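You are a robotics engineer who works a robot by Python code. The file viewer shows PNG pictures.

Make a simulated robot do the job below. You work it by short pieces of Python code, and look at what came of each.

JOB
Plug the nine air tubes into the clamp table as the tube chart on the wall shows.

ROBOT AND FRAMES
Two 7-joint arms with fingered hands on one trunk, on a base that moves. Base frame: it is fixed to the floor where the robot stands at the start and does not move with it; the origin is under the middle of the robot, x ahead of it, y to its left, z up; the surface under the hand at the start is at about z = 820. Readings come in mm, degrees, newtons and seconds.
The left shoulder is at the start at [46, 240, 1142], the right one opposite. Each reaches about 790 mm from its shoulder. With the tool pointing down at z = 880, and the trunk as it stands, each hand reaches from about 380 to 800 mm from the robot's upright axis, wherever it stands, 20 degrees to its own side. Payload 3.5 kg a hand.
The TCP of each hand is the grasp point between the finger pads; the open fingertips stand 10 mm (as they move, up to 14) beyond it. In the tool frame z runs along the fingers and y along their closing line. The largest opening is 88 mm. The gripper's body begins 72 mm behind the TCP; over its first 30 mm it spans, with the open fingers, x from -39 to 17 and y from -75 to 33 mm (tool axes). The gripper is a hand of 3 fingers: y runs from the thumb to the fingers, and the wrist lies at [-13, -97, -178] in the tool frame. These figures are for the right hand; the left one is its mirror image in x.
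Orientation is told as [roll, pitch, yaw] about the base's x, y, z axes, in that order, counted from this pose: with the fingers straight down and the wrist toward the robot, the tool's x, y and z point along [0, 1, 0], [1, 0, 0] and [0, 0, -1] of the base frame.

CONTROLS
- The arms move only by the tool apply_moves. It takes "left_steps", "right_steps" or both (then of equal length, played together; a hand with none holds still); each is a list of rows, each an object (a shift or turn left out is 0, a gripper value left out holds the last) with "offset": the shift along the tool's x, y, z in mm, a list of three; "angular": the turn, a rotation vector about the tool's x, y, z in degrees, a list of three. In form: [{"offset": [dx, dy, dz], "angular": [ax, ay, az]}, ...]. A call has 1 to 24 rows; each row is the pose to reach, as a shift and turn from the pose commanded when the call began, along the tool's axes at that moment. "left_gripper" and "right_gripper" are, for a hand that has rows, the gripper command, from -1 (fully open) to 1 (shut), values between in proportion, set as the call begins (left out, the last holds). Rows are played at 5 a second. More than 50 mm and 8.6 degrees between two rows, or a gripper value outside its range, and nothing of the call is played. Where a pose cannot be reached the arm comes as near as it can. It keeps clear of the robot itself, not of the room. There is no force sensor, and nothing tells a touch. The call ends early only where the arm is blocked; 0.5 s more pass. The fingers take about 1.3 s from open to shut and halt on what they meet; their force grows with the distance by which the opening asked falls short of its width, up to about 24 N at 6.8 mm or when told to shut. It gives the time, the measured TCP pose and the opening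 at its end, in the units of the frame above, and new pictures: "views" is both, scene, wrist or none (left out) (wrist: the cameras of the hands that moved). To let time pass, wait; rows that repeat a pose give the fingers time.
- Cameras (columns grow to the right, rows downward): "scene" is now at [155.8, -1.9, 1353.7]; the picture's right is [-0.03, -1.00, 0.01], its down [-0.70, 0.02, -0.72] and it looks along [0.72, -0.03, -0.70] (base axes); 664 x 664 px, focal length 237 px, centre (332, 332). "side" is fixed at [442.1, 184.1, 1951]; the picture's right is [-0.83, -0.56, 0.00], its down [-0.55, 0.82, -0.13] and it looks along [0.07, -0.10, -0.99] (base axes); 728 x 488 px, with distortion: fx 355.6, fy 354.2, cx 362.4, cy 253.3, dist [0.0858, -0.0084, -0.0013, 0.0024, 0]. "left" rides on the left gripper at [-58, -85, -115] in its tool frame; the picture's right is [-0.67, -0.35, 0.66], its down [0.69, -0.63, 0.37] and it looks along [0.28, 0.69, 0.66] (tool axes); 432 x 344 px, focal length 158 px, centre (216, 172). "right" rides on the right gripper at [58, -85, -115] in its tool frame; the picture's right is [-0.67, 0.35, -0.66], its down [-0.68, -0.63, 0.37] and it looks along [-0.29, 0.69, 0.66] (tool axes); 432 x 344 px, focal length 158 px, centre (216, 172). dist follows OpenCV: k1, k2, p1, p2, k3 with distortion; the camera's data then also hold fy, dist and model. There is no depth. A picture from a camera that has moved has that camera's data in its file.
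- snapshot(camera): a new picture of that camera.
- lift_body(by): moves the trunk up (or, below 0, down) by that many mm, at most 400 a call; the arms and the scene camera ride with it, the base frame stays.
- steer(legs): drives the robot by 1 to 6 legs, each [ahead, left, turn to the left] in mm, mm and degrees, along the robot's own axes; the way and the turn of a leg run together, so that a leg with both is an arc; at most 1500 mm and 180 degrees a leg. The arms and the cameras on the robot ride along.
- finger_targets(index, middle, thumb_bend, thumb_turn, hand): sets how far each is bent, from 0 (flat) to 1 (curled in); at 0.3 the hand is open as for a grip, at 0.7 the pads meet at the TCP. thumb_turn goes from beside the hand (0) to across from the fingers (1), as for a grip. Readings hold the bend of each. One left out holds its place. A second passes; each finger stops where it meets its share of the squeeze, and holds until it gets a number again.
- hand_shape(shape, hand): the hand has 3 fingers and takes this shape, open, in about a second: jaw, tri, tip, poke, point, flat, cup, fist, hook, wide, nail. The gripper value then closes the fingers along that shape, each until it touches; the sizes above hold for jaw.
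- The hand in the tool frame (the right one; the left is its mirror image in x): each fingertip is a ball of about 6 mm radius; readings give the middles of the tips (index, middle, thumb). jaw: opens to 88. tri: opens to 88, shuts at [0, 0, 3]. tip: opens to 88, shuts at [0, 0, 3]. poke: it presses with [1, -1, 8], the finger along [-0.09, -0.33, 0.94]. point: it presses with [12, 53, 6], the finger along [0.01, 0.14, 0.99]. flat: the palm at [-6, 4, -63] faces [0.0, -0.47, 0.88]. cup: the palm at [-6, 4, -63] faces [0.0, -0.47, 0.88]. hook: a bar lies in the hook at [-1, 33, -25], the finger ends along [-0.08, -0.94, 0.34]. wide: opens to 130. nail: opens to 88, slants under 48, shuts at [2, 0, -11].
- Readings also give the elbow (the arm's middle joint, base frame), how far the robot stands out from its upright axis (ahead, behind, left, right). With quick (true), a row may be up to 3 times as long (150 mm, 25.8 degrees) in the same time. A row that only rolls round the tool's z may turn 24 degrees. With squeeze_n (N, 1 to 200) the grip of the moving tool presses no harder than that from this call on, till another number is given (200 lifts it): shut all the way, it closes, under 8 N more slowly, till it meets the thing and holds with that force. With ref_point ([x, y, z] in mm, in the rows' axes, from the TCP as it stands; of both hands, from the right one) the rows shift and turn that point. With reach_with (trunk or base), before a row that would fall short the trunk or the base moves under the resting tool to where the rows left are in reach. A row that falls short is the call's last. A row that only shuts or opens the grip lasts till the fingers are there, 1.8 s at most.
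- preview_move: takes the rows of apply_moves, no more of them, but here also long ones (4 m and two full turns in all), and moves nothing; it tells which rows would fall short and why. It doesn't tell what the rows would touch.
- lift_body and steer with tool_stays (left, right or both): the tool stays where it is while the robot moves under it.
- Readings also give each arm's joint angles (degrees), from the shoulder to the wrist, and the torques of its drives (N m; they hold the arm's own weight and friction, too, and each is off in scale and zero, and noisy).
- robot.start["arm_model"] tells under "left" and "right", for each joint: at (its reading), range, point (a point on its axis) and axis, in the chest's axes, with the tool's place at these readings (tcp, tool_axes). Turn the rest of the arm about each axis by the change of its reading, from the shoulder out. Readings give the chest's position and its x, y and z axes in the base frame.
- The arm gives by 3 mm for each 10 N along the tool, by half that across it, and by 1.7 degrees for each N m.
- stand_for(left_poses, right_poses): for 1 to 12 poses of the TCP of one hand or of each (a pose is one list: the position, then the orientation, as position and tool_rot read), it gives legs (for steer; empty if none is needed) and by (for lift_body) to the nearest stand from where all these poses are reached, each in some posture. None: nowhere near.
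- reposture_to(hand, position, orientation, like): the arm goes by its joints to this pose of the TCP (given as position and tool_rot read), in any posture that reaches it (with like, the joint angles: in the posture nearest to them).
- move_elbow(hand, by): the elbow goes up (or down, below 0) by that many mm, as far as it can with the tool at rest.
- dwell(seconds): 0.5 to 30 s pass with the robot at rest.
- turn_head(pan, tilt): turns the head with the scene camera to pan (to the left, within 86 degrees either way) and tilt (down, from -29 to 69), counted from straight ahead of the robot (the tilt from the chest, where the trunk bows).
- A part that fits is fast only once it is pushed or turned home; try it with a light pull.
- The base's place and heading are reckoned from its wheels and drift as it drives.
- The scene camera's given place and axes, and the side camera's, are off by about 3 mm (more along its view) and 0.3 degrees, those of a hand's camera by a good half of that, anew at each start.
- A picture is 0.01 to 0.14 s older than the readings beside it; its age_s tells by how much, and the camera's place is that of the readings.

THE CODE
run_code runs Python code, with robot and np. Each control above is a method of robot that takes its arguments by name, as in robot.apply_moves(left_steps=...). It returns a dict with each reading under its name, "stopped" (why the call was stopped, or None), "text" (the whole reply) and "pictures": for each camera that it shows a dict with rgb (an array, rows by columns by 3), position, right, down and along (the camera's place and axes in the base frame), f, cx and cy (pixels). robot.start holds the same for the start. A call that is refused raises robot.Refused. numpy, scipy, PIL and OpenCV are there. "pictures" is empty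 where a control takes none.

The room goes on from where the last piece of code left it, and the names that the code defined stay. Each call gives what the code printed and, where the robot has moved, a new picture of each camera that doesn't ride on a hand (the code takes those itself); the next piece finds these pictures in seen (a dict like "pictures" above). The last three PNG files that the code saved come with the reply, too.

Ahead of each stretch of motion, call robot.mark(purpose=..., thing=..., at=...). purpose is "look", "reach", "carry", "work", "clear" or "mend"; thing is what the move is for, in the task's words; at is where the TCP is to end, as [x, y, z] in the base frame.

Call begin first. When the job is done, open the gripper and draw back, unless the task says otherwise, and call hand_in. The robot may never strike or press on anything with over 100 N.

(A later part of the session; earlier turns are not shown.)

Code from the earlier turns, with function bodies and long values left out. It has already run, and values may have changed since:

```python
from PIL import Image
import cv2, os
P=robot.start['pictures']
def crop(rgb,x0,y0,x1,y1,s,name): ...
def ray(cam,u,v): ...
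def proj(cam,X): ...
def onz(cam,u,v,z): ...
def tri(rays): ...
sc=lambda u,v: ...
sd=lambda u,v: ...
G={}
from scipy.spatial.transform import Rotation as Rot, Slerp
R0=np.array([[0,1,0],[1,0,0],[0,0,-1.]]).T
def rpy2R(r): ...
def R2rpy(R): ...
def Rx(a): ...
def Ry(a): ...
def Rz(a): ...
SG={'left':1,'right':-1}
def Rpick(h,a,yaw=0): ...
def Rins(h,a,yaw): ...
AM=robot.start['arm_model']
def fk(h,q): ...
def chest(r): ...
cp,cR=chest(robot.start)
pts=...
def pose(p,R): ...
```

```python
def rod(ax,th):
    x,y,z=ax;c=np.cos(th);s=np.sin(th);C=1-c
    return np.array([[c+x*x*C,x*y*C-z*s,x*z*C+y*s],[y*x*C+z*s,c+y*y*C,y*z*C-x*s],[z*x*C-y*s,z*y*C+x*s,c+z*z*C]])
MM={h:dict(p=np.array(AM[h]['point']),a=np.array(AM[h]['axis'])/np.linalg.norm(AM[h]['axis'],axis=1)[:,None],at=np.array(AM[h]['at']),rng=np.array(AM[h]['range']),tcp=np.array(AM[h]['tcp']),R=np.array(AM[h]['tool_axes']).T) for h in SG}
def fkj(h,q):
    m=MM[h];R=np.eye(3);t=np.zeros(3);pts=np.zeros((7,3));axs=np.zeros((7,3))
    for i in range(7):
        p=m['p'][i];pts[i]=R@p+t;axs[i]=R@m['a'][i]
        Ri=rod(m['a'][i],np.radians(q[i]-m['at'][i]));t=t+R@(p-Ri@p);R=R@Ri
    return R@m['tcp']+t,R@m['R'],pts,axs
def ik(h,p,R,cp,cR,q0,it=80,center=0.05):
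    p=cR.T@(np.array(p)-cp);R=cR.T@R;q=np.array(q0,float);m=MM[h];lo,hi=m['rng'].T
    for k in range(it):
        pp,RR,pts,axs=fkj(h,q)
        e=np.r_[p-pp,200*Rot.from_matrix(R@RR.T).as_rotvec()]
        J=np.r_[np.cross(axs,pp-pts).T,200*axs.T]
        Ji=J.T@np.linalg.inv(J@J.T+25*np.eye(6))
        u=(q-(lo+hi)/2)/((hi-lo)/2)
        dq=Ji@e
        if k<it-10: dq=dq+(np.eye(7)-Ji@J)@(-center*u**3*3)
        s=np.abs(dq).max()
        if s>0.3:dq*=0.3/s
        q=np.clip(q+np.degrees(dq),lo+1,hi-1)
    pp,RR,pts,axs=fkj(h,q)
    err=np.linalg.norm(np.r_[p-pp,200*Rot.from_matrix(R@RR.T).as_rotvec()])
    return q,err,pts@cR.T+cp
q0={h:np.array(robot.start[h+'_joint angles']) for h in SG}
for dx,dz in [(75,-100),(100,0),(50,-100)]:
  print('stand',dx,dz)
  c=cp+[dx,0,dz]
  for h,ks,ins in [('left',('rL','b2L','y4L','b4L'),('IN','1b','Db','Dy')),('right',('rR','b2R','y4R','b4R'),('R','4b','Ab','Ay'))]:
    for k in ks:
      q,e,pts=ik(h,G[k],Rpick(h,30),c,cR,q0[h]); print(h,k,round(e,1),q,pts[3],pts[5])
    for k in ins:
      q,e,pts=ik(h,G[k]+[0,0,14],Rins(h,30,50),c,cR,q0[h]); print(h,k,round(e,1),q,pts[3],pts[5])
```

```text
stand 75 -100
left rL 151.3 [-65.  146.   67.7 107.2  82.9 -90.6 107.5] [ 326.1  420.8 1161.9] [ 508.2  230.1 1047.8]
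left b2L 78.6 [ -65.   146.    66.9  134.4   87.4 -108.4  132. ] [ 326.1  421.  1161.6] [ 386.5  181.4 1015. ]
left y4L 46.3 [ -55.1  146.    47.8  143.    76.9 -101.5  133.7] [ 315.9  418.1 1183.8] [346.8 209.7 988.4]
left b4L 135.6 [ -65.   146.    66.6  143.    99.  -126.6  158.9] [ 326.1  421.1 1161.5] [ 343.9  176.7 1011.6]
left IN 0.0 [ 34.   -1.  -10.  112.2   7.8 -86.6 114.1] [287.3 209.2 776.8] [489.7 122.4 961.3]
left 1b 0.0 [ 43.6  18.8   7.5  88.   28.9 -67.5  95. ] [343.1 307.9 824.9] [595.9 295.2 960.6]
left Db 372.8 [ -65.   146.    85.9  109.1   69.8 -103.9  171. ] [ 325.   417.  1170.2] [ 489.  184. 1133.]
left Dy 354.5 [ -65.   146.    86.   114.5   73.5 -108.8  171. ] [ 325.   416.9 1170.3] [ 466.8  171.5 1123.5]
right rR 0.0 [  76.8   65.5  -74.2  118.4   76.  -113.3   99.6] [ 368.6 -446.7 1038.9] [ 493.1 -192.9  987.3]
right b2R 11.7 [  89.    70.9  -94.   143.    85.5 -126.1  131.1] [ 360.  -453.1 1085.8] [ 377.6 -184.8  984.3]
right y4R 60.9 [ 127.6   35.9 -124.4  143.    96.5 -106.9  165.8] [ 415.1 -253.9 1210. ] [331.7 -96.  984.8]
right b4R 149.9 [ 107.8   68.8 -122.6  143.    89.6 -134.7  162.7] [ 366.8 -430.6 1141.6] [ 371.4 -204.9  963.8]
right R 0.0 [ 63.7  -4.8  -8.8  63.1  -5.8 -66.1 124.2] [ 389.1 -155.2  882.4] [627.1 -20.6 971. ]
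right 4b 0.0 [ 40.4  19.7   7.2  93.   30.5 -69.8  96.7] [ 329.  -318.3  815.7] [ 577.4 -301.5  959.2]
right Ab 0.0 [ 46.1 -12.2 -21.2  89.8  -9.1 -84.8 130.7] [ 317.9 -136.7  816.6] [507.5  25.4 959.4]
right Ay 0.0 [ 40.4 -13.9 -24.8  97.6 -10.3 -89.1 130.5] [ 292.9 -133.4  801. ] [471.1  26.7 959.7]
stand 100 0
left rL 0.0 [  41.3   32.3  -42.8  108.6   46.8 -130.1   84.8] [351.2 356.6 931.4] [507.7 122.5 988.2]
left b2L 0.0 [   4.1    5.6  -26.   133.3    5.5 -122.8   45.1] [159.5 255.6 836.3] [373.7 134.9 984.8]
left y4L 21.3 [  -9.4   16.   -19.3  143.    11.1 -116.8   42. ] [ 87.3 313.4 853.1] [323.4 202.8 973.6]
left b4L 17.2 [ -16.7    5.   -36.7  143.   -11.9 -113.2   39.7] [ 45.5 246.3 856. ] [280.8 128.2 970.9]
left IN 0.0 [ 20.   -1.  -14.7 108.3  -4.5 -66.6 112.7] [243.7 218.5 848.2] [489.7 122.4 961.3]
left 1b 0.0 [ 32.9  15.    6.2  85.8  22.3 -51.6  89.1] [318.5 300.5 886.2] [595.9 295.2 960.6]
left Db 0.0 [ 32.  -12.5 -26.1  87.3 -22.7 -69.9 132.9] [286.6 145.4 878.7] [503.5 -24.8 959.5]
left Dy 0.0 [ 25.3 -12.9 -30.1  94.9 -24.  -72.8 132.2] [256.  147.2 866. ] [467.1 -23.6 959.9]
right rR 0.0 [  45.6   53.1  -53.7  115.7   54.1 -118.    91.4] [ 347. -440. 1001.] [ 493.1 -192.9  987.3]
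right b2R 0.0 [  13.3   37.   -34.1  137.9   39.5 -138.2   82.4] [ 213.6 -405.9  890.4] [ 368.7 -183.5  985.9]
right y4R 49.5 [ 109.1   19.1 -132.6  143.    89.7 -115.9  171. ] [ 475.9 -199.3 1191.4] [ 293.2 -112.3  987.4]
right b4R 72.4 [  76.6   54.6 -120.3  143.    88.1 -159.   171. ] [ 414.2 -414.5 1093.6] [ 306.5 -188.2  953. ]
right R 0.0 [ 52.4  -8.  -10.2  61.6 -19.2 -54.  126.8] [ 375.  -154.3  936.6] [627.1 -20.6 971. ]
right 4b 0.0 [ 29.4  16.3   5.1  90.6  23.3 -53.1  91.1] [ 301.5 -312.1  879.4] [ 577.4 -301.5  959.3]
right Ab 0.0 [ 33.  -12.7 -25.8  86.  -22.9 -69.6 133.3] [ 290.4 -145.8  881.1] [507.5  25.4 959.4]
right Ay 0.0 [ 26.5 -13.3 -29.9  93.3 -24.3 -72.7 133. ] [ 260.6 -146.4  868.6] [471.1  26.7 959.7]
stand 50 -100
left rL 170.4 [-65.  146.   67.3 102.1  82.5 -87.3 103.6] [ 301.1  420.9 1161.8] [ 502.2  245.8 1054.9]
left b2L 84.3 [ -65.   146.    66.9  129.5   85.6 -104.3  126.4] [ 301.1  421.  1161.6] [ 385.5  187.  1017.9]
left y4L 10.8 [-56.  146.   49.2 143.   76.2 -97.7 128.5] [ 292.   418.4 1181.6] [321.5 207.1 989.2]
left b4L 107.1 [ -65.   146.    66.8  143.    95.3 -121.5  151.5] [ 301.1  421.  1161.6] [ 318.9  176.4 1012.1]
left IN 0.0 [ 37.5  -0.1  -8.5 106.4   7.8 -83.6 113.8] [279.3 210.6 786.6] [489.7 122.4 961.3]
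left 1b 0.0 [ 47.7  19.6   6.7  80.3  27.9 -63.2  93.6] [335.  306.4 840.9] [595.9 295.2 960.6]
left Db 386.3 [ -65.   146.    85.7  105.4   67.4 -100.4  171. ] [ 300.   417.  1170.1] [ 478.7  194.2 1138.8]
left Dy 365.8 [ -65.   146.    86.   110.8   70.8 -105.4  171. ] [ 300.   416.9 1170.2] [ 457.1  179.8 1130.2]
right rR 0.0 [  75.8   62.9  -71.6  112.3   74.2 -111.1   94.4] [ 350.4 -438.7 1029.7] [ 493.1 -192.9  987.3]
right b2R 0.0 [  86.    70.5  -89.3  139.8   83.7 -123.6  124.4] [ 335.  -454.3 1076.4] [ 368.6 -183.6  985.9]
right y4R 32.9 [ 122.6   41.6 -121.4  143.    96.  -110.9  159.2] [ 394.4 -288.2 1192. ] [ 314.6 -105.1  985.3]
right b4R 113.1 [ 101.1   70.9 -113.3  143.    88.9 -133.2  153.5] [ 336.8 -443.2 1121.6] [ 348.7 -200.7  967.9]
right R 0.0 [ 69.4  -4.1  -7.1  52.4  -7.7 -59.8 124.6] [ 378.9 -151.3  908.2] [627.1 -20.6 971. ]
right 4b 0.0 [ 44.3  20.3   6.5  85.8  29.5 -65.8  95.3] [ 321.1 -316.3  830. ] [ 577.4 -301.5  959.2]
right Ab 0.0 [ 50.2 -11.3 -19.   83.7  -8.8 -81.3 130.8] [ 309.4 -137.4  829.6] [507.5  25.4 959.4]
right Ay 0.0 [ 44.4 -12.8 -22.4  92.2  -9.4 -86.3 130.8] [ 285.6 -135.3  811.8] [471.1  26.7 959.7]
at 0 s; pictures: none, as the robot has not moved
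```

```python
def ik_el(h,p,R,cp,cR,q0,dirn,it=150):
    # push elbow along dirn in the null space, respecting limits
    p=cR.T@(np.array(p)-cp);R=cR.T@R;q=np.array(q0,float);m=MM[h];lo,hi=m['rng'].T;d=cR.T@np.array(dirn,float)
    best=None
    for k in range(it):
        for j in range(6):
            pp,RR,pts,axs=fkj(h,q)
            e=np.r_[p-pp,200*Rot.from_matrix(R@RR.T).as_rotvec()]
            J=np.r_[np.cross(axs,pp-pts).T,200*axs.T]
            if np.linalg.norm(e)<0.2:break
            q=q+np.degrees(J.T@np.linalg.solve(J@J.T+4*np.eye(6),e))
        if np.linalg.norm(e)>1 or (q<lo+2).any() or (q>hi-2).any(): break
        best=(q.copy(),pts@cR.T+cp)
        n=np.linalg.svd(J)[2][-1]
        g=(np.cross(axs[:3],pts[3]-pts[:3])*n[:3,None]).sum(0)@d
        if abs(g)<15:break
        q=q+np.sign(g)*n*3
    return best
def ikm(h,p,R,c,cR):
    for s in ([30,15,0,95,20,-70,95],[40,50,-50,115,50,-118,90],[10,10,-26,133,5,-122,45]):
        q,e,pts=ik(h,p,R,c,cR,s)
        if e<0.5:break
    return q,e,pts
for dx,dz in [(0,0),(40,0),(70,0),(70,50)]:
  print('stand',dx,dz)
  c=cp+[dx,0,dz]
  for h,ks,ins in [('left',('rL','y4L','b4L'),('1b','Db','Dy')),('right',('rR','y4R','b4R'),('R','4b','Ay'))]:
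    for k in ks:
      q,e,pts=ikm(h,G[k],Rpick(h,30),c,cR); print(h,k,round(e,1),q,pts[3])
    for k in ins:
     for yaw in (20,50):
      q,e,pts=ikm(h,G[k]+[0,0,14],Rins(h,30,yaw),c,cR)
      b=ik_el(h,G[k]+[0,0,14],Rins(h,30,yaw),c,cR,q,[0,0,1]) if e<1 else None
      print(h,k,yaw,round(e,1),q,pts[3],None if b is None else b[1][3])
```

```text
stand 0 0
left rL 0.0 [  47.4   19.4  -29.1   83.    27.6 -108.9   58.4] [281.  289.9 932. ]
left y4L 0.0 [   8.6   13.9  -13.   129.9   17.7 -118.    40.6] [ 88.5 303.4 844.2]
left b4L 0.0 [   2.7    1.1  -24.1  132.2    0.2 -117.7   38.6] [ 51.7 233.1 836. ]
left 1b 20 25.6 [ 68.2  21.6  30.9  20.2  69.6 -53.    8.8] [ 348.1  297.9 1033.9] None
left 1b 50 0.0 [ 54.2  16.1   8.6  48.9  20.2 -33.7  77.9] [309.  281.1 961.4] [309.  281.1 961.4]
left Db 20 0.0 [ 54.    5.8 -24.4  61.3  26.3 -37.3  89.6] [298.  213.6 944.3] [ 365.6  263.  1067. ]
left Db 50 0.0 [ 51.5 -12.4 -13.5  59.7 -25.6 -55.8 133.9] [262.9 130.4 935.1] [262.9 130.4 935.1]
left Dy 20 0.0 [ 46.7   5.9 -24.4  74.1  23.3 -44.4  93.7] [270.8 223.8 916.5] [ 358.9  291.1 1058.8]
left Dy 50 0.0 [ 43.7 -12.2 -18.6  71.7 -22.9 -62.1 133.1] [235.5 138.7 909.3] [235.5 138.7 909.3]
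right rR 0.0 [  41.5   28.3  -25.9   90.6   31.3 -106.    54.4] [ 256.4 -344.7  928.7]
right y4R 0.0 [   6.3   -1.9  -25.3  128.5   -1.3 -119.5   39.9] [  70.3 -217.6  837.1]
right b4R 0.0 [  -0.     8.7  -17.2  137.     9.1 -116.5   37.5] [  38.7 -278.7  838.8]
right R 20 60.0 [ 78.9   4.5 -47.7  10.  110.4 -14.2  22.7] [ 352.  -164.6 1049.5] None
right R 50 47.2 [  81.2   -8.1   56.7   10.3 -101.3  -22.3  143. ] [ 347.  -142.7 1053.9] None
right 4b 20 5.1 [ 68.   21.2  43.7  20.6  61.2 -56.2   5.8] [ 345.6 -304.2 1030.6] None
right 4b 50 0.0 [ 49.3  15.9   8.6  57.5  21.1 -38.1  79.7] [ 290.8 -288.8  941.5] [ 325.1 -387.2 1067.1]
right Ay 20 0.0 [ 47.9   5.3 -24.5  72.2  22.7 -43.6  93.9] [ 274.5 -221.4  920.3] [ 360.6 -285.8 1060.1]
right Ay 50 0.0 [ 45.1 -12.6 -18.3  69.5 -23.6 -61.6 134. ] [ 239.6 -137.3  913.9] [ 239.6 -137.3  913.9]
stand 40 0
left rL 0.0 [  39.1   15.   -23.6   93.8   22.7 -114.7   55.2] [284.7 280.3 899.1]
left y4L 0.0 [   1.3   12.   -14.   136.9   14.1 -117.1   38.1] [ 87.  295.1 841.2]
left b4L 0.0 [  -5.2    1.   -28.3  138.2   -4.8 -115.8   37.3] [ 48.5 231.3 839.7]
left 1b 20 0.0 [ 56.8  23.2  16.4  38.4  79.1 -55.2  20.4] [357.  316.4 985.3] [357.  316.4 985.3]
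left 1b 50 0.0 [ 44.5  14.9   8.3  66.6  20.7 -42.9  82.9] [311.3 287.7 922.3] [ 351.3  404.8 1064. ]
left Db 20 0.0 [ 46.1   5.7 -24.5  75.   22.8 -44.9  94.1] [308.2 223.6 914.2] [ 398.5  292.1 1058. ]
left Db 50 0.0 [ 43.1 -12.3 -19.1  72.5 -23.  -62.6 133.3] [273.  138.6 907.5] [273.  138.6 907.5]
left Dy 20 0.0 [ 39.7   5.6 -25.2  85.4  20.7 -50.6  96.9] [280.9 230.1 892.9] [ 388.9  313.  1045.2]
left Dy 50 0.0 [ 36.2 -12.4 -23.2  82.2 -22.4 -67.3 132.7] [244.7 143.5 888.3] [244.7 143.5 888.3]
right rR 0.0 [  33.7   25.1  -20.9  100.8   28.6 -111.8   52.6] [ 261.9 -339.6  900.5]
right y4R 0.0 [  -1.6   -2.5  -29.7  134.6   -6.5 -117.8   38.2] [  67.7 -214.1  838.5]
right b4R 0.6 [  -8.4    7.2  -19.7  143.     3.6 -113.    34.3] [  32.1 -269.8  844. ]
right R 20 2.9 [ 78.    3.8 -14.6  12.9  74.4 -19.4  28.1] [ 396.  -173.2 1055. ] None
right R 50 0.0 [ 71.6  -9.6   8.4  28.2 -40.3 -34.9 131. ] [ 364.7 -128.8 1016.4] [ 364.7 -128.8 1016.4]
right 4b 20 0.0 [ 50.5  25.3  10.3  48.6  81.7 -55.   27.3] [ 334.8 -334.3  963.3] [ 346.  -408.8 1054. ]
right 4b 50 0.0 [ 40.7  15.    8.2  72.8  21.9 -45.7  83.9] [ 294.5 -294.9  909.2] [ 336.3 -423.1 1057.8]
right Ay 20 0.0 [ 40.7   5.  -25.4  83.8  20.2 -49.9  97.2] [ 284.8 -228.2  895.9] [ 391.2 -308.5 1047. ]
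right Ay 50 0.0 [ 37.4 -12.7 -23.   80.3 -22.8 -67.  133.5] [ 249.  -142.5  891.9] [ 249.  -142.5  891.9]
stand 70 0
left rL 0.0 [  33.1   11.2  -20.7  101.1   18.4 -117.4   51.7] [285.6 268.2 878.7]
left y4L 0.0 [  -4.5   11.5  -15.6  141.7   11.2 -115.8   36.9] [ 84.5 292.4 843.5]
left b4L 0.0 [ -11.4    1.8  -32.1  142.2   -8.8 -113.8   37.1] [ 45.3 233.5 846.6]
left 1b 20 0.0 [ 46.9  27.1   5.7  55.   82.4 -53.4  32.3] [350.9 343.1 952.9] [ 367.9  420.1 1059.7]
left 1b 50 0.0 [ 38.5  14.4   7.8  76.9  21.5 -47.8  85.6] [314.8 292.1 901.6] [ 360.5  427.9 1058. ]
left Db 20 0.0 [ 40.8   5.5 -25.1  83.6  20.9 -49.6  96.5] [315.8 228.5 896.4] [ 420.6  308.9 1046.6]
left Db 50 0.0 [ 37.4 -12.4 -22.6  80.4 -22.5 -66.5 132.9] [279.8 142.3 891.6] [279.8 142.3 891.6]
left Dy 20 0.0 [ 34.8   5.2 -26.3  92.9  19.  -54.4  98.6] [288.  233.  878.4] [ 409.   325.9 1031. ]
left Dy 50 0.0 [ 30.7 -12.7 -26.5  88.9 -22.9 -70.3 132.3] [250.5 145.4 876. ] [250.5 145.4 876. ]
right rR 0.0 [  28.1   21.8  -17.7  107.8   25.8 -114.9   50.1] [ 264.1 -330.1  881.2]
right y4R 0.0 [  -7.8   -2.1  -33.7  138.7  -10.7 -116.    37.5] [  64.8 -214.6  843.3]
right b4R 28.3 [ -15.1    8.1  -22.6  143.    -0.2 -110.2   33.8] [  26.3 -271.6  853.8]
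right R 20 0.0 [ 64.5  11.1 -27.9  44.1  45.9 -27.6  73.9] [ 404.7 -226.1  993.5] [ 441.1 -247.8 1083.8]
right R 50 0.0 [ 59.8  -9.6  -2.3  48.8 -25.7 -45.9 125.6] [ 365.9 -140.5  965.8] [ 365.9 -140.5  965.8]
right 4b 20 0.0 [ 42.4  29.5   2.7  62.   83.4 -52.6  36.5] [ 331.3 -361.   942.1] [ 353.3 -439.9 1063. ]
right 4b 50 0.0 [ 35.   14.6   7.7  82.2  22.7 -50.   86.3] [ 298.2 -298.9  891.4] [ 344.8 -443.2 1051.1]
right Ay 20 0.0 [ 35.8   4.7 -26.5  91.4  18.4 -53.9  98.9] [ 292.  -231.4  881. ] [ 411.7 -321.7 1033. ]
right Ay 50 0.0 [ 31.9 -13.1 -26.4  87.2 -23.3 -70.1 133.2] [ 255.  -144.7  879. ] [ 255.  -144.7  879. ]
stand 70 50
left rL 0.0 [  31.6   14.6  -26.3   95.1   15.8 -108.4   55.5] [278.5 284.7 927.2]
left y4L 0.0 [  -7.    18.6  -20.4  134.3    6.6 -105.4   43.8] [ 70.7 326.3 903.9]
left b4L 0.0 [ -12.4    8.7  -33.4  134.6   -9.8 -106.4   45.3] [ 38.2 268.8 900. ]
left 1b 20 0.0 [ 48.5  22.1  13.6  44.1  83.3 -52.2  17.1] [357.6 320.8 999.2] [357.6 320.8 999.2]
left 1b 50 0.0 [ 37.3  13.4   7.1  69.1  18.8 -37.1  81.6] [309.1 288.2 946.7] [ 354.1  409.8 1065. ]
left Db 20 0.0 [ 38.5   3.9 -25.4  76.1  16.6 -39.2  92.2] [304.1 222.6 938.7] [ 406.3  296.6 1058.4]
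left Db 50 0.0 [ 35.1 -13.4 -21.6  72.7 -31.4 -57.1 136.4] [269.4 140.2 936.8] [269.4 140.2 936.8]
left Dy 20 0.0 [ 32.    3.9 -26.7  85.8  14.4 -43.8  94.4] [273.7 229.  920.8] [ 396.4  315.  1049.4]
left Dy 50 0.0 [ 27.9 -13.2 -25.9  81.7 -31.1 -60.8 135.4] [238.2 145.5 920.9] [238.2 145.5 920.9]
right rR 0.0 [  26.    23.8  -22.7  101.9   20.5 -104.6   51.9] [ 253.  -339.6  929.4]
right y4R 0.0 [  -8.9    4.6  -34.8  131.6  -11.  -108.9   45.3] [  56.8 -249.4  893.8]
right b4R 0.0 [ -15.6   17.3  -26.5  139.1   -2.3 -103.1   44.8] [  22.6 -317.1  913.7]
right R 20 0.0 [ 67.5   8.6 -36.1  28.7  65.5 -14.   53.2] [ 408.1 -205.8 1052.4] [ 422.3 -216.3 1078.9]
right R 50 0.0 [ 61.4 -11.8   4.8  36.2 -44.  -34.4 133.2] [ 366.8 -131.2 1022.2] [ 366.8 -131.2 1022.2]
right 4b 20 0.0 [ 43.   24.3   8.5  52.5  85.1 -51.2  22.4] [ 335.1 -338.1  983.4] [ 353.  -416.9 1070.5]
right 4b 50 0.0 [ 33.5  13.6   6.8  74.7  19.8 -39.3  82.4] [ 291.  -295.1  936.1] [ 339.8 -426.  1062.3]
right Ay 20 0.0 [ 33.    3.3 -26.8  84.2  13.8 -43.3  94.8] [ 278.  -227.   923.3] [ 396.1 -311.1 1046.1]
right Ay 50 0.0 [ 29.2 -13.6 -25.7  79.9 -31.6 -60.7 136.4] [ 243.2 -144.6  924. ] [ 243.2 -144.6  924. ]
at 0 s; pictures: none, as the robot has not moved
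```

```python
import pickle
LAST={'r':robot.start}
def cur(h,r=None):
    r=r or LAST['r']; return np.array(r[h+'_position'],float),rpy2R(r[h+'_tool_rot'])
def show(r,hs=('left','right')):
    print('t',r['time_s'],'stopped',r['stopped'],'chest',r['chest position'])
    for h in hs: print(h,r[h+'_position'],r[h+'_tool_rot'],'open',r[h+'_opening'],'tips',r[h+'_fingertips'],'elb',r[h+'_elbow'],'q',r[h+'_joint angles'])
def gv(op): return float(np.clip(1-2*op/88,-1,1))
from scipy.interpolate import CubicSpline, PchipInterpolator
def path(poses,n=None,vmax=40,wmax=7.5,ease=True):
    # poses: list of (p,R) incl. start; smooth curve through them, returns function of s and needed rows
    ps=np.array([p for p,R in poses]); Rs=Rot.from_matrix(np.array([R for p,R in poses]))
    d=[max(np.linalg.norm(ps[i+1]-ps[i])/vmax,np.degrees((Rs[i].inv()*Rs[i+1]).magnitude())/wmax,1e-3) for i in range(len(ps)-1)]
    t=np.r_[0,np.cumsum(d)]; T=t[-1]
    f=PchipInterpolator(t,ps) if len(ps)>2 else (lambda s: ps[0]+(ps[1]-ps[0])*s/T)
    sl=Slerp(t,Rs)
    return (lambda s:(np.array(f(min(s,1)*T)),sl(min(s,1)*T).as_matrix())),T
def prof(n):
    if n<=2: return np.arange(1,n+1)/n
    w=np.ones(n); w[0]=0.6; w[-1]=0.4
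    if n>4: w[-2]=0.8
    return np.cumsum(w)/w.sum()
def torows(p0,Rc,seq):
    return [{'offset':[float(x) for x in Rc.T@(p-p0)],'angular':[float(x) for x in np.degrees(Rot.from_matrix(Rc.T@R).as_rotvec())]} for p,R in seq]
def okseq(p0,Rc,seq):
    for p,R in seq:
        if np.linalg.norm(p-p0)>49 or np.degrees(Rot.from_matrix(Rc.T@R).magnitude())>8.5: return False
        p0,Rc=p,R
    return True
def plan(way,vmax=40,wmax=7.5,nmin=1):
    fs={h:path([cur(h)]+list(w),vmax=vmax,wmax=wmax) for h,w in way.items()}
    T=max(t for f,t in fs.values()); n=max(nmin,int(np.ceil(T+(1.0 if T>2 else 0))))
    while True:
        seqs={h:[f(s) for s in prof(n)] for h,(f,t) in fs.items()}
        if all(okseq(*cur(h),seqs[h]) for h in seqs): break
        n+=1
    return seqs
def play(seqs,grip=None,views='none',preview=False,**kw):
    a={h+'_steps':torows(*cur(h),s) for h,s in seqs.items()}
    if preview: return robot.preview_move(**a)
    for h,g in (grip or {}).items(): a[h+'_gripper']=g
    r=robot.apply_moves(views=views,**a,**kw); LAST['r']=r; return r
def go(way,grip=None,views='none',preview=False,vmax=40,wmax=7.5,nmin=1,**kw):
    return play(plan(way,vmax,wmax,nmin),grip,views,preview,**kw)
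SHOTS=[]
def snap(*cams):
    out={}
    for c in cams:
        r=robot.snapshot(camera=c); pic=r['pictures'][c]; out[c]=pic
        SHOTS.append(dict(cam=c,pic=pic,r={k:v for k,v in (r if 'left_position' in r else LAST['r']).items() if k not in('pictures','text')}))
    return out
robot.mark(purpose='reach',thing='red tube',at=[590,-271,880])
r=robot.steer(legs=[[45,0,0]]); LAST['r']=r; show(r); print(r['robot x, y, heading'])
TY=-2.2
way={'left':[(G['rL']+[0,0,55],Rpick('left',30,TY))],'right':[(G['rR']+[0,0,55],Rpick('right',30,TY))]}
print(go(way,preview=True)['text'])
```

```text
t 1.5 stopped None chest [62.8, 1.5, 1143.5]
left [378.0, 476.2, 1093.4] [0.0, 0.1, 0.0] open 87.5 tips [[-4.3, 49.0, 2.4], [9.6, 49.5, 3.0], [0.7, -50.1, 0.9]] elb [50.5, 536.1, 1104.2] q [-21.1, 76.1, 64.2, 121.8, 124.2, -109.3, 50.8]
right [517.0, -233.4, 1166.2] [0.0, 0.3, 0.1] open 87.9 tips [[5.2, 48.6, 2.0], [-8.6, 49.1, 2.1], [-0.1, -50.0, 1.0]] elb [286.0, -475.8, 1234.0] q [91.8, 80.9, -44.4, 118.3, 121.7, -114.2, 96.7]
[44.1, 0.1, 0.0]
every row is in reach
left fingertips at the last pose, as now bent (base frame): [[651.0, 194.0, 881.0], [652.0, 207.0, 887.0], [552.0, 202.0, 884.0]]
right fingertips at the last pose, as now bent (base frame): [[636.0, -270.0, 881.0], [636.0, -283.0, 888.0], [537.0, -270.0, 884.0]]
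at 2 s; pictures: scene, side
```

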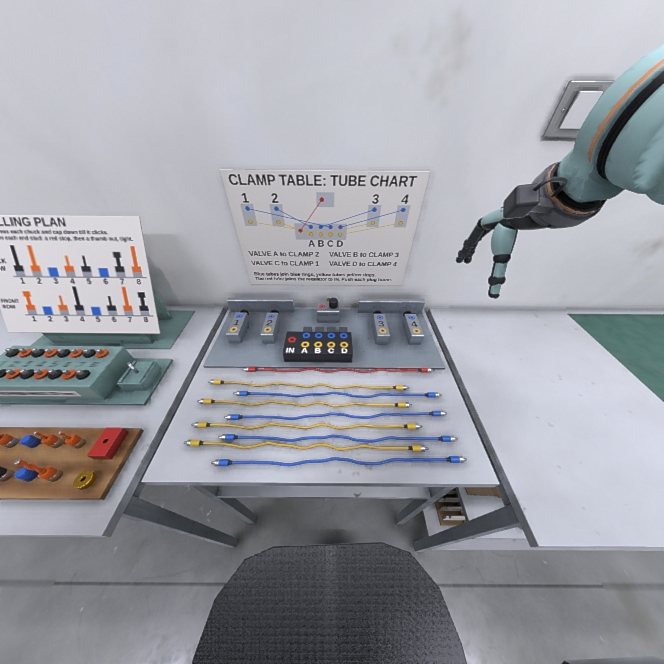

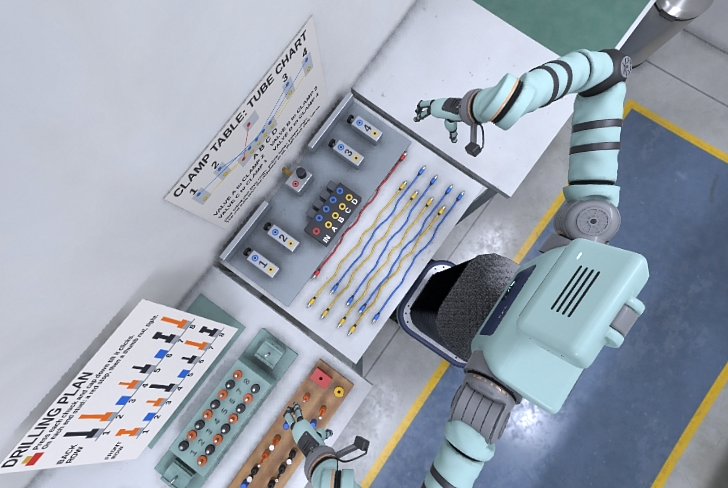

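```python
S0=snap('scene','side','left','right')
print(robot.snapshot(camera='left').keys())
way={'left':[(G['rL']+[-40,45,130],Rpick('left',20,TY))],'right':[(G['rR']+[-15,10,135],Rpick('right',20,TY))]}
robot.mark(purpose='reach',thing='red tube',at=[float(x) for x in way['right'][0][0]])
r=go(way,grip={'left':gv(36),'right':gv(36)}); show(r)
S1=snap('scene','side','left','right')
crop(S1['left']['rgb'],0,0,432,344,3,'a.png')
crop(S1['right']['rgb'],0,0,432,344,3,'b.png')
crop(S1['scene']['rgb'],150,250,510,500,4,'c.png')
```

```text
dict_keys(['stopped', 'text', 'taken', 'pictures'])
t 5.0 stopped None chest [61.6, 0.4, 1144.6]
left [562.8, 246.1, 959.3] [20.1, 0.0, -2.4] open 36.3 tips [[-4.6, 24.6, 3.0], [8.9, 23.7, 3.5], [0.2, -24.1, 2.2]] elb [324.6, 441.8, 1059.0] q [56.9, 56.9, -39.7, 119.3, 80.1, -125.2, 90.6]
right [571.5, -261.9, 966.7] [-20.1, -0.3, -2.2] open 36.0 tips [[5.3, 23.8, 3.2], [-9.5, 23.9, 2.8], [-0.5, -23.9, 1.7]] elb [326.0, -456.3, 1134.3] q [72.2, 67.2, -59.3, 117.4, 82.2, -112.3, 96.2]
at 5 s; pictures: scene, side, a.png, b.png, c.png
```

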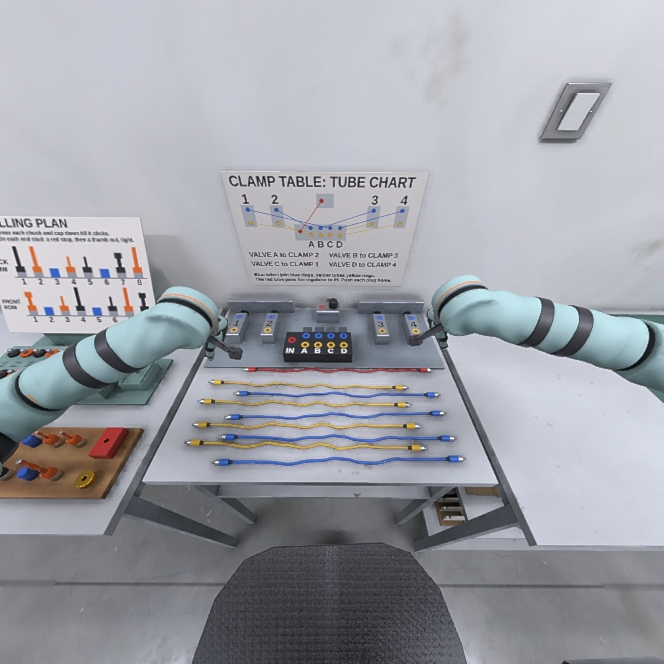

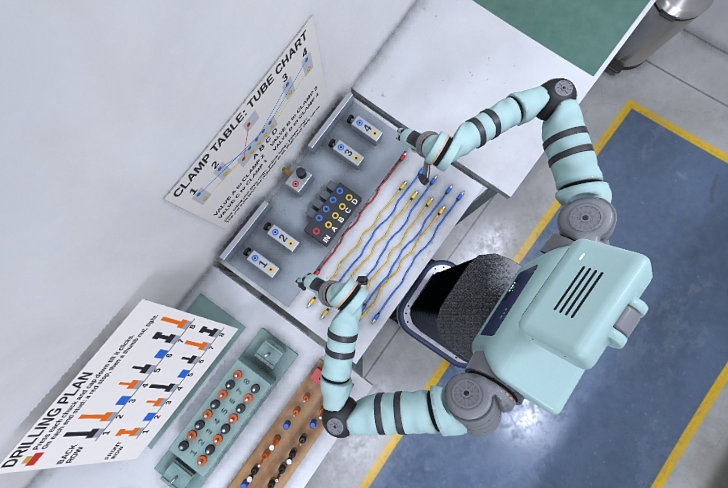

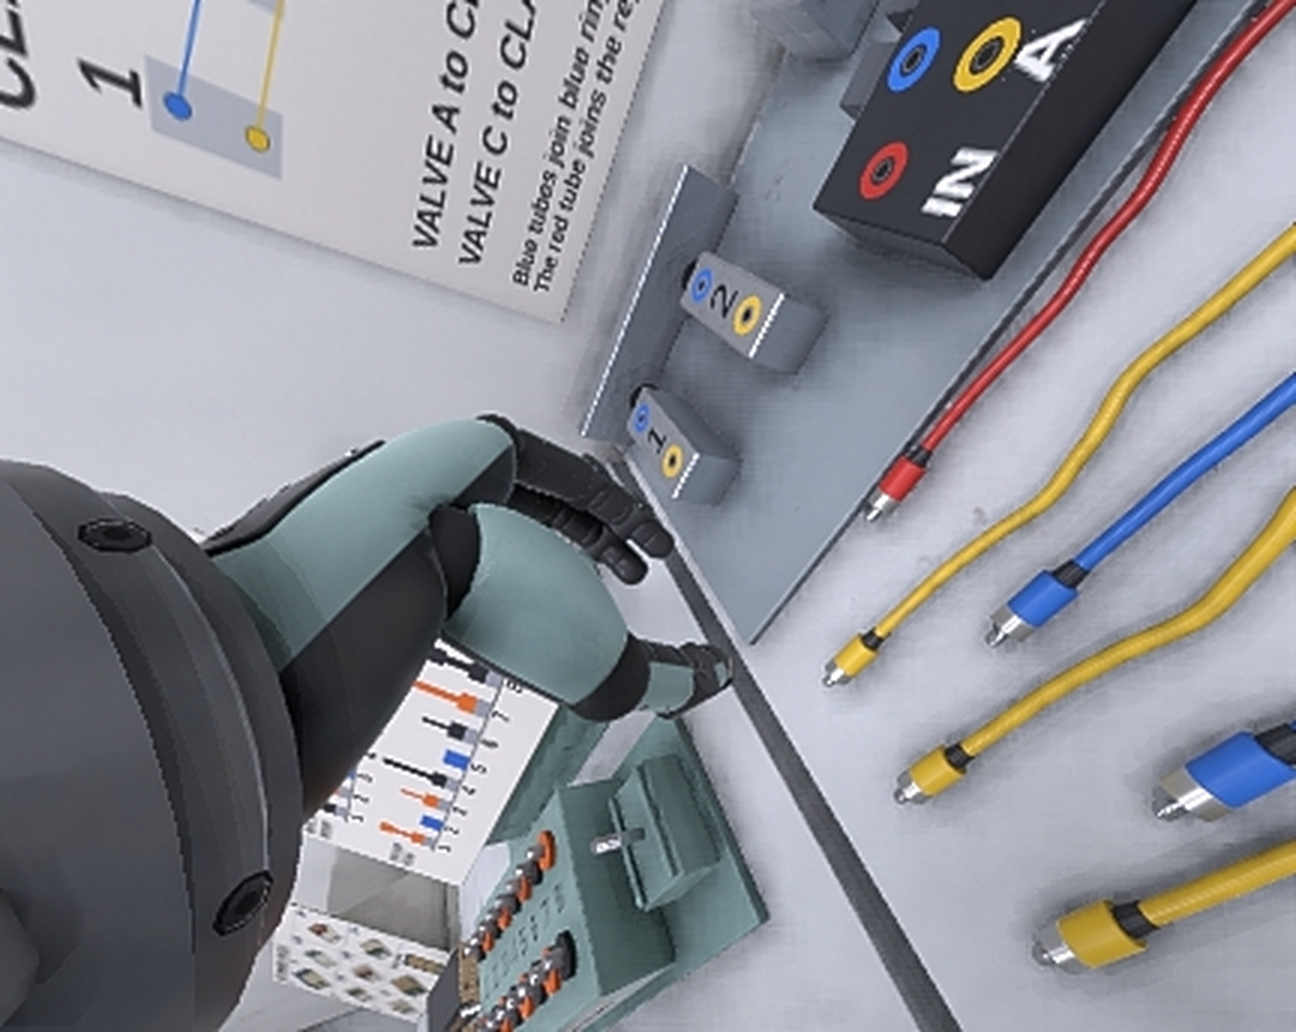

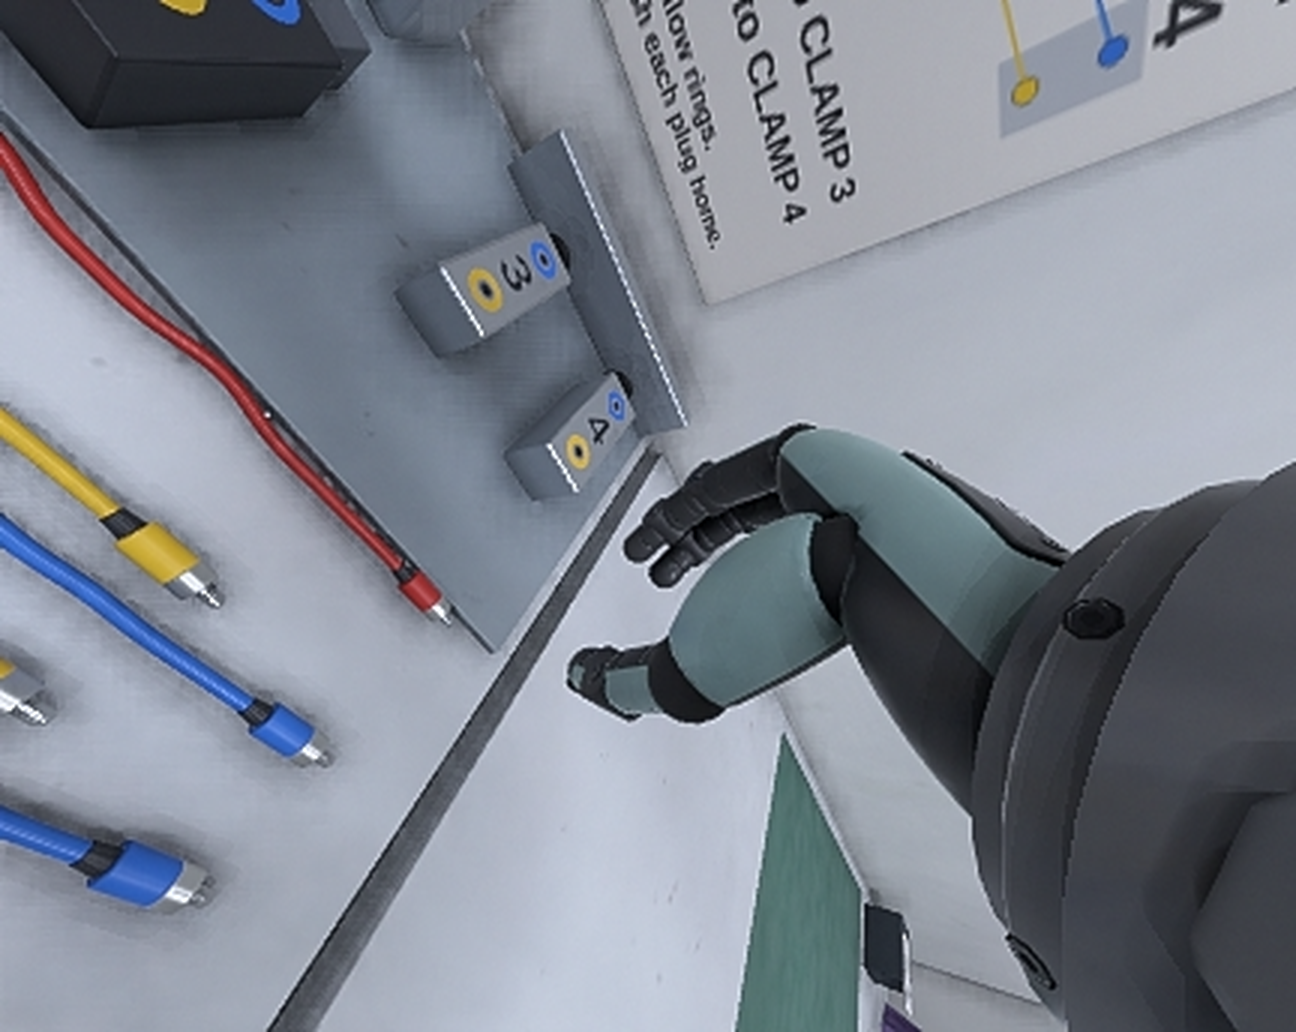

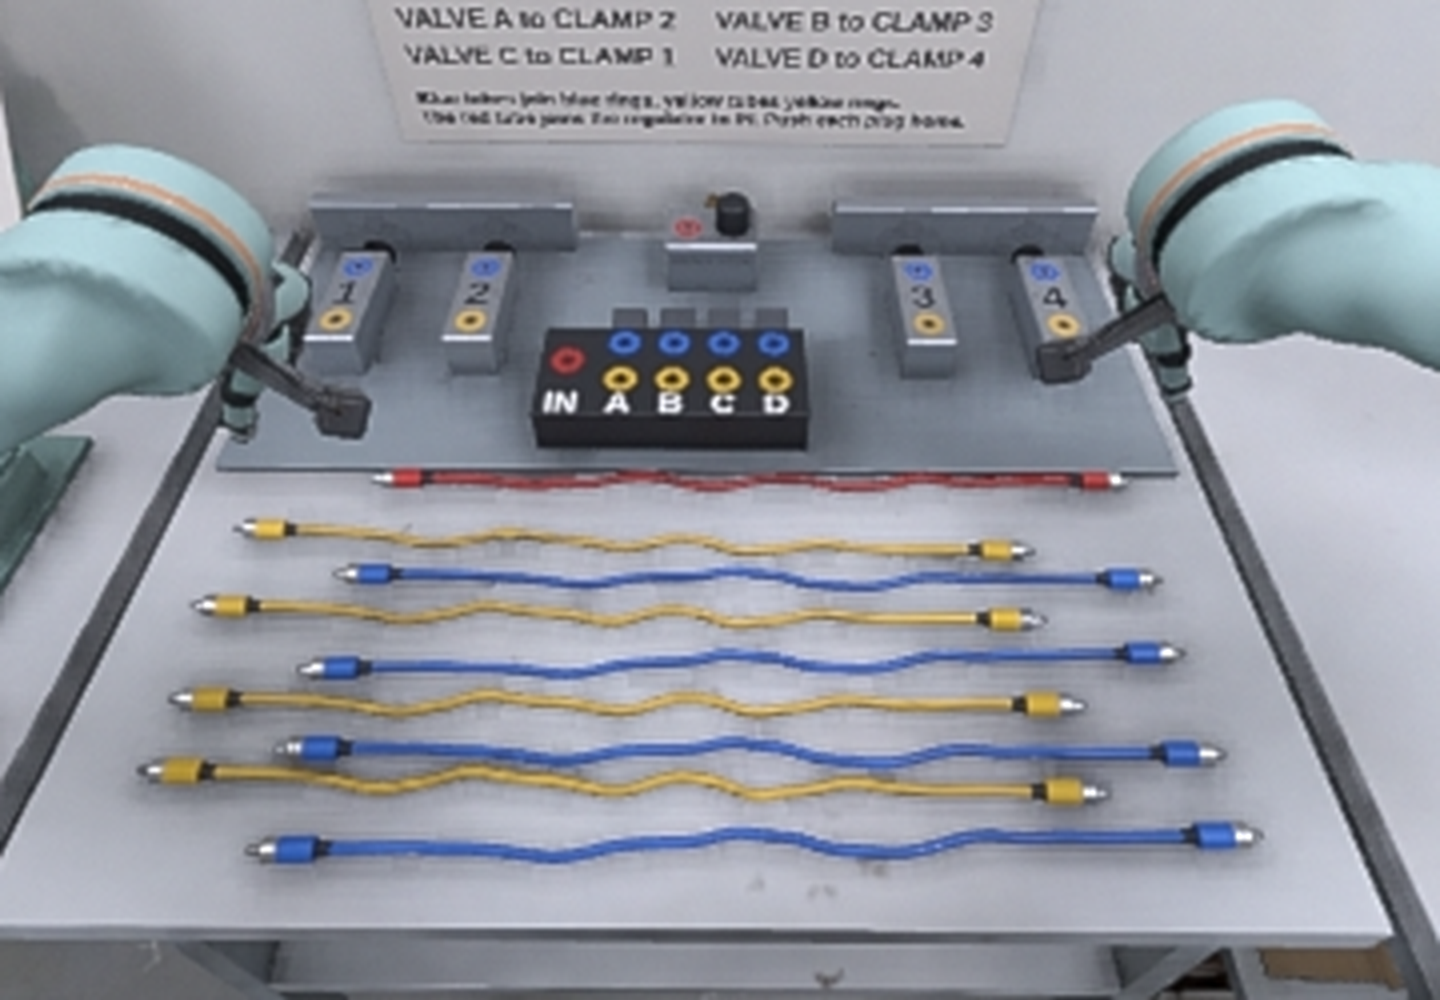

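```python
from scipy.ndimage import map_coordinates, gaussian_filter
from PIL import ImageDraw
def rect(cam,c,z,half=(40,40),res=0.2,order=3):
    # top view: up=+x, left=+y
    xs=c[0]+np.arange(half[0],-half[0],-res)-res/2; ys=c[1]+np.arange(half[1],-half[1],-res)-res/2
    X,Y=np.meshgrid(xs,ys,indexing='ij'); uv=proj(cam,np.stack([X.ravel(),Y.ravel(),np.full(X.size,z)],1))-0.5
    img=np.asarray(cam['rgb']).astype(float)
    out=np.stack([map_coordinates(img[...,k],[uv[:,1],uv[:,0]],order=order,cval=0) for k in range(3)],1).reshape(X.shape+(3,))
    return np.clip(out,0,255).astype(np.uint8)
def grid(im,c,half,res,step=10):
    I=Image.fromarray(im);d=ImageDraw.Draw(I)
    for x in np.arange(np.ceil((c[0]-half[0])/step)*step,c[0]+half[0],step):
        v=(c[0]+half[0]-x)/res; d.line([(0,v),(8,v)],fill=(0,255,0)); d.text((9,v-5),str(int(x)),fill=(0,120,0))
        for y in np.arange(np.ceil((c[1]-half[1])/step)*step,c[1]+half[1],step):
            u=(c[1]+half[1]-y)/res; d.ellipse([u-1,v-1,u+1,v+1],fill=(0,255,0))
    for y in np.arange(np.ceil((c[1]-half[1])/step)*step,c[1]+half[1],step):
        u=(c[1]+half[1]-y)/res; d.text((u-10,0),str(int(y)),fill=(0,120,0))
    return np.array(I)
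def tile(ims,ncol,name):
    h=max(i.shape[0] for i in ims);w=max(i.shape[1] for i in ims);nr=(len(ims)+ncol-1)//ncol
    T=np.zeros((nr*(h+4),ncol*(w+4),3),np.uint8)
    for k,i in enumerate(ims): T[(k//ncol)*(h+4):(k//ncol)*(h+4)+i.shape[0],(k%ncol)*(w+4):(k%ncol)*(w+4)+i.shape[1]]=i
    Image.fromarray(T).save(name)
def rg(cam,c,z,half=(25,40),res=0.125,step=10): return grid(rect(cam,c,z,half,res),c,half,res,step)
tile([rg(S1['left'],G['rL'],827),rg(S1['right'],G['rR'],827),rg(S1['left'],G['b1L'],827),rg(S1['right'],G['y1R'],827),rg(S1['left'],G['y2L'],827),rg(S1['right'],G['b1R'],827)],2,'a.png')
tile([rg(S1['left'],G['IN'],868),rg(S1['left'],G['Ay'],868),rg(S1['left'],G['2y'],868),rg(S1['right'],G['3y'],868),rg(S1['side'],G['R'],880),rg(S1['scene'],G['R'],880)],2,'b.png')
for h in SG:
    p,R=cur(h);c=S1[h];print(h,R.T@(c['position']-p),R.T@c['right']*1000,R.T@c['down']*1000,R.T@c['along']*1000)
```

```text
left [ -57.5  -85.3 -115.1] [-671.3 -347.9  654.5] [ 684.8 -628.9  368. ] [283.5 695.3 660.3]
right [  58.3  -84.7 -115.4] [-669.9  350.4 -654.5] [-685.4 -630.8  363.8] [-285.4  692.3  662.7]
at 5 s; pictures: a.png, b.png
```

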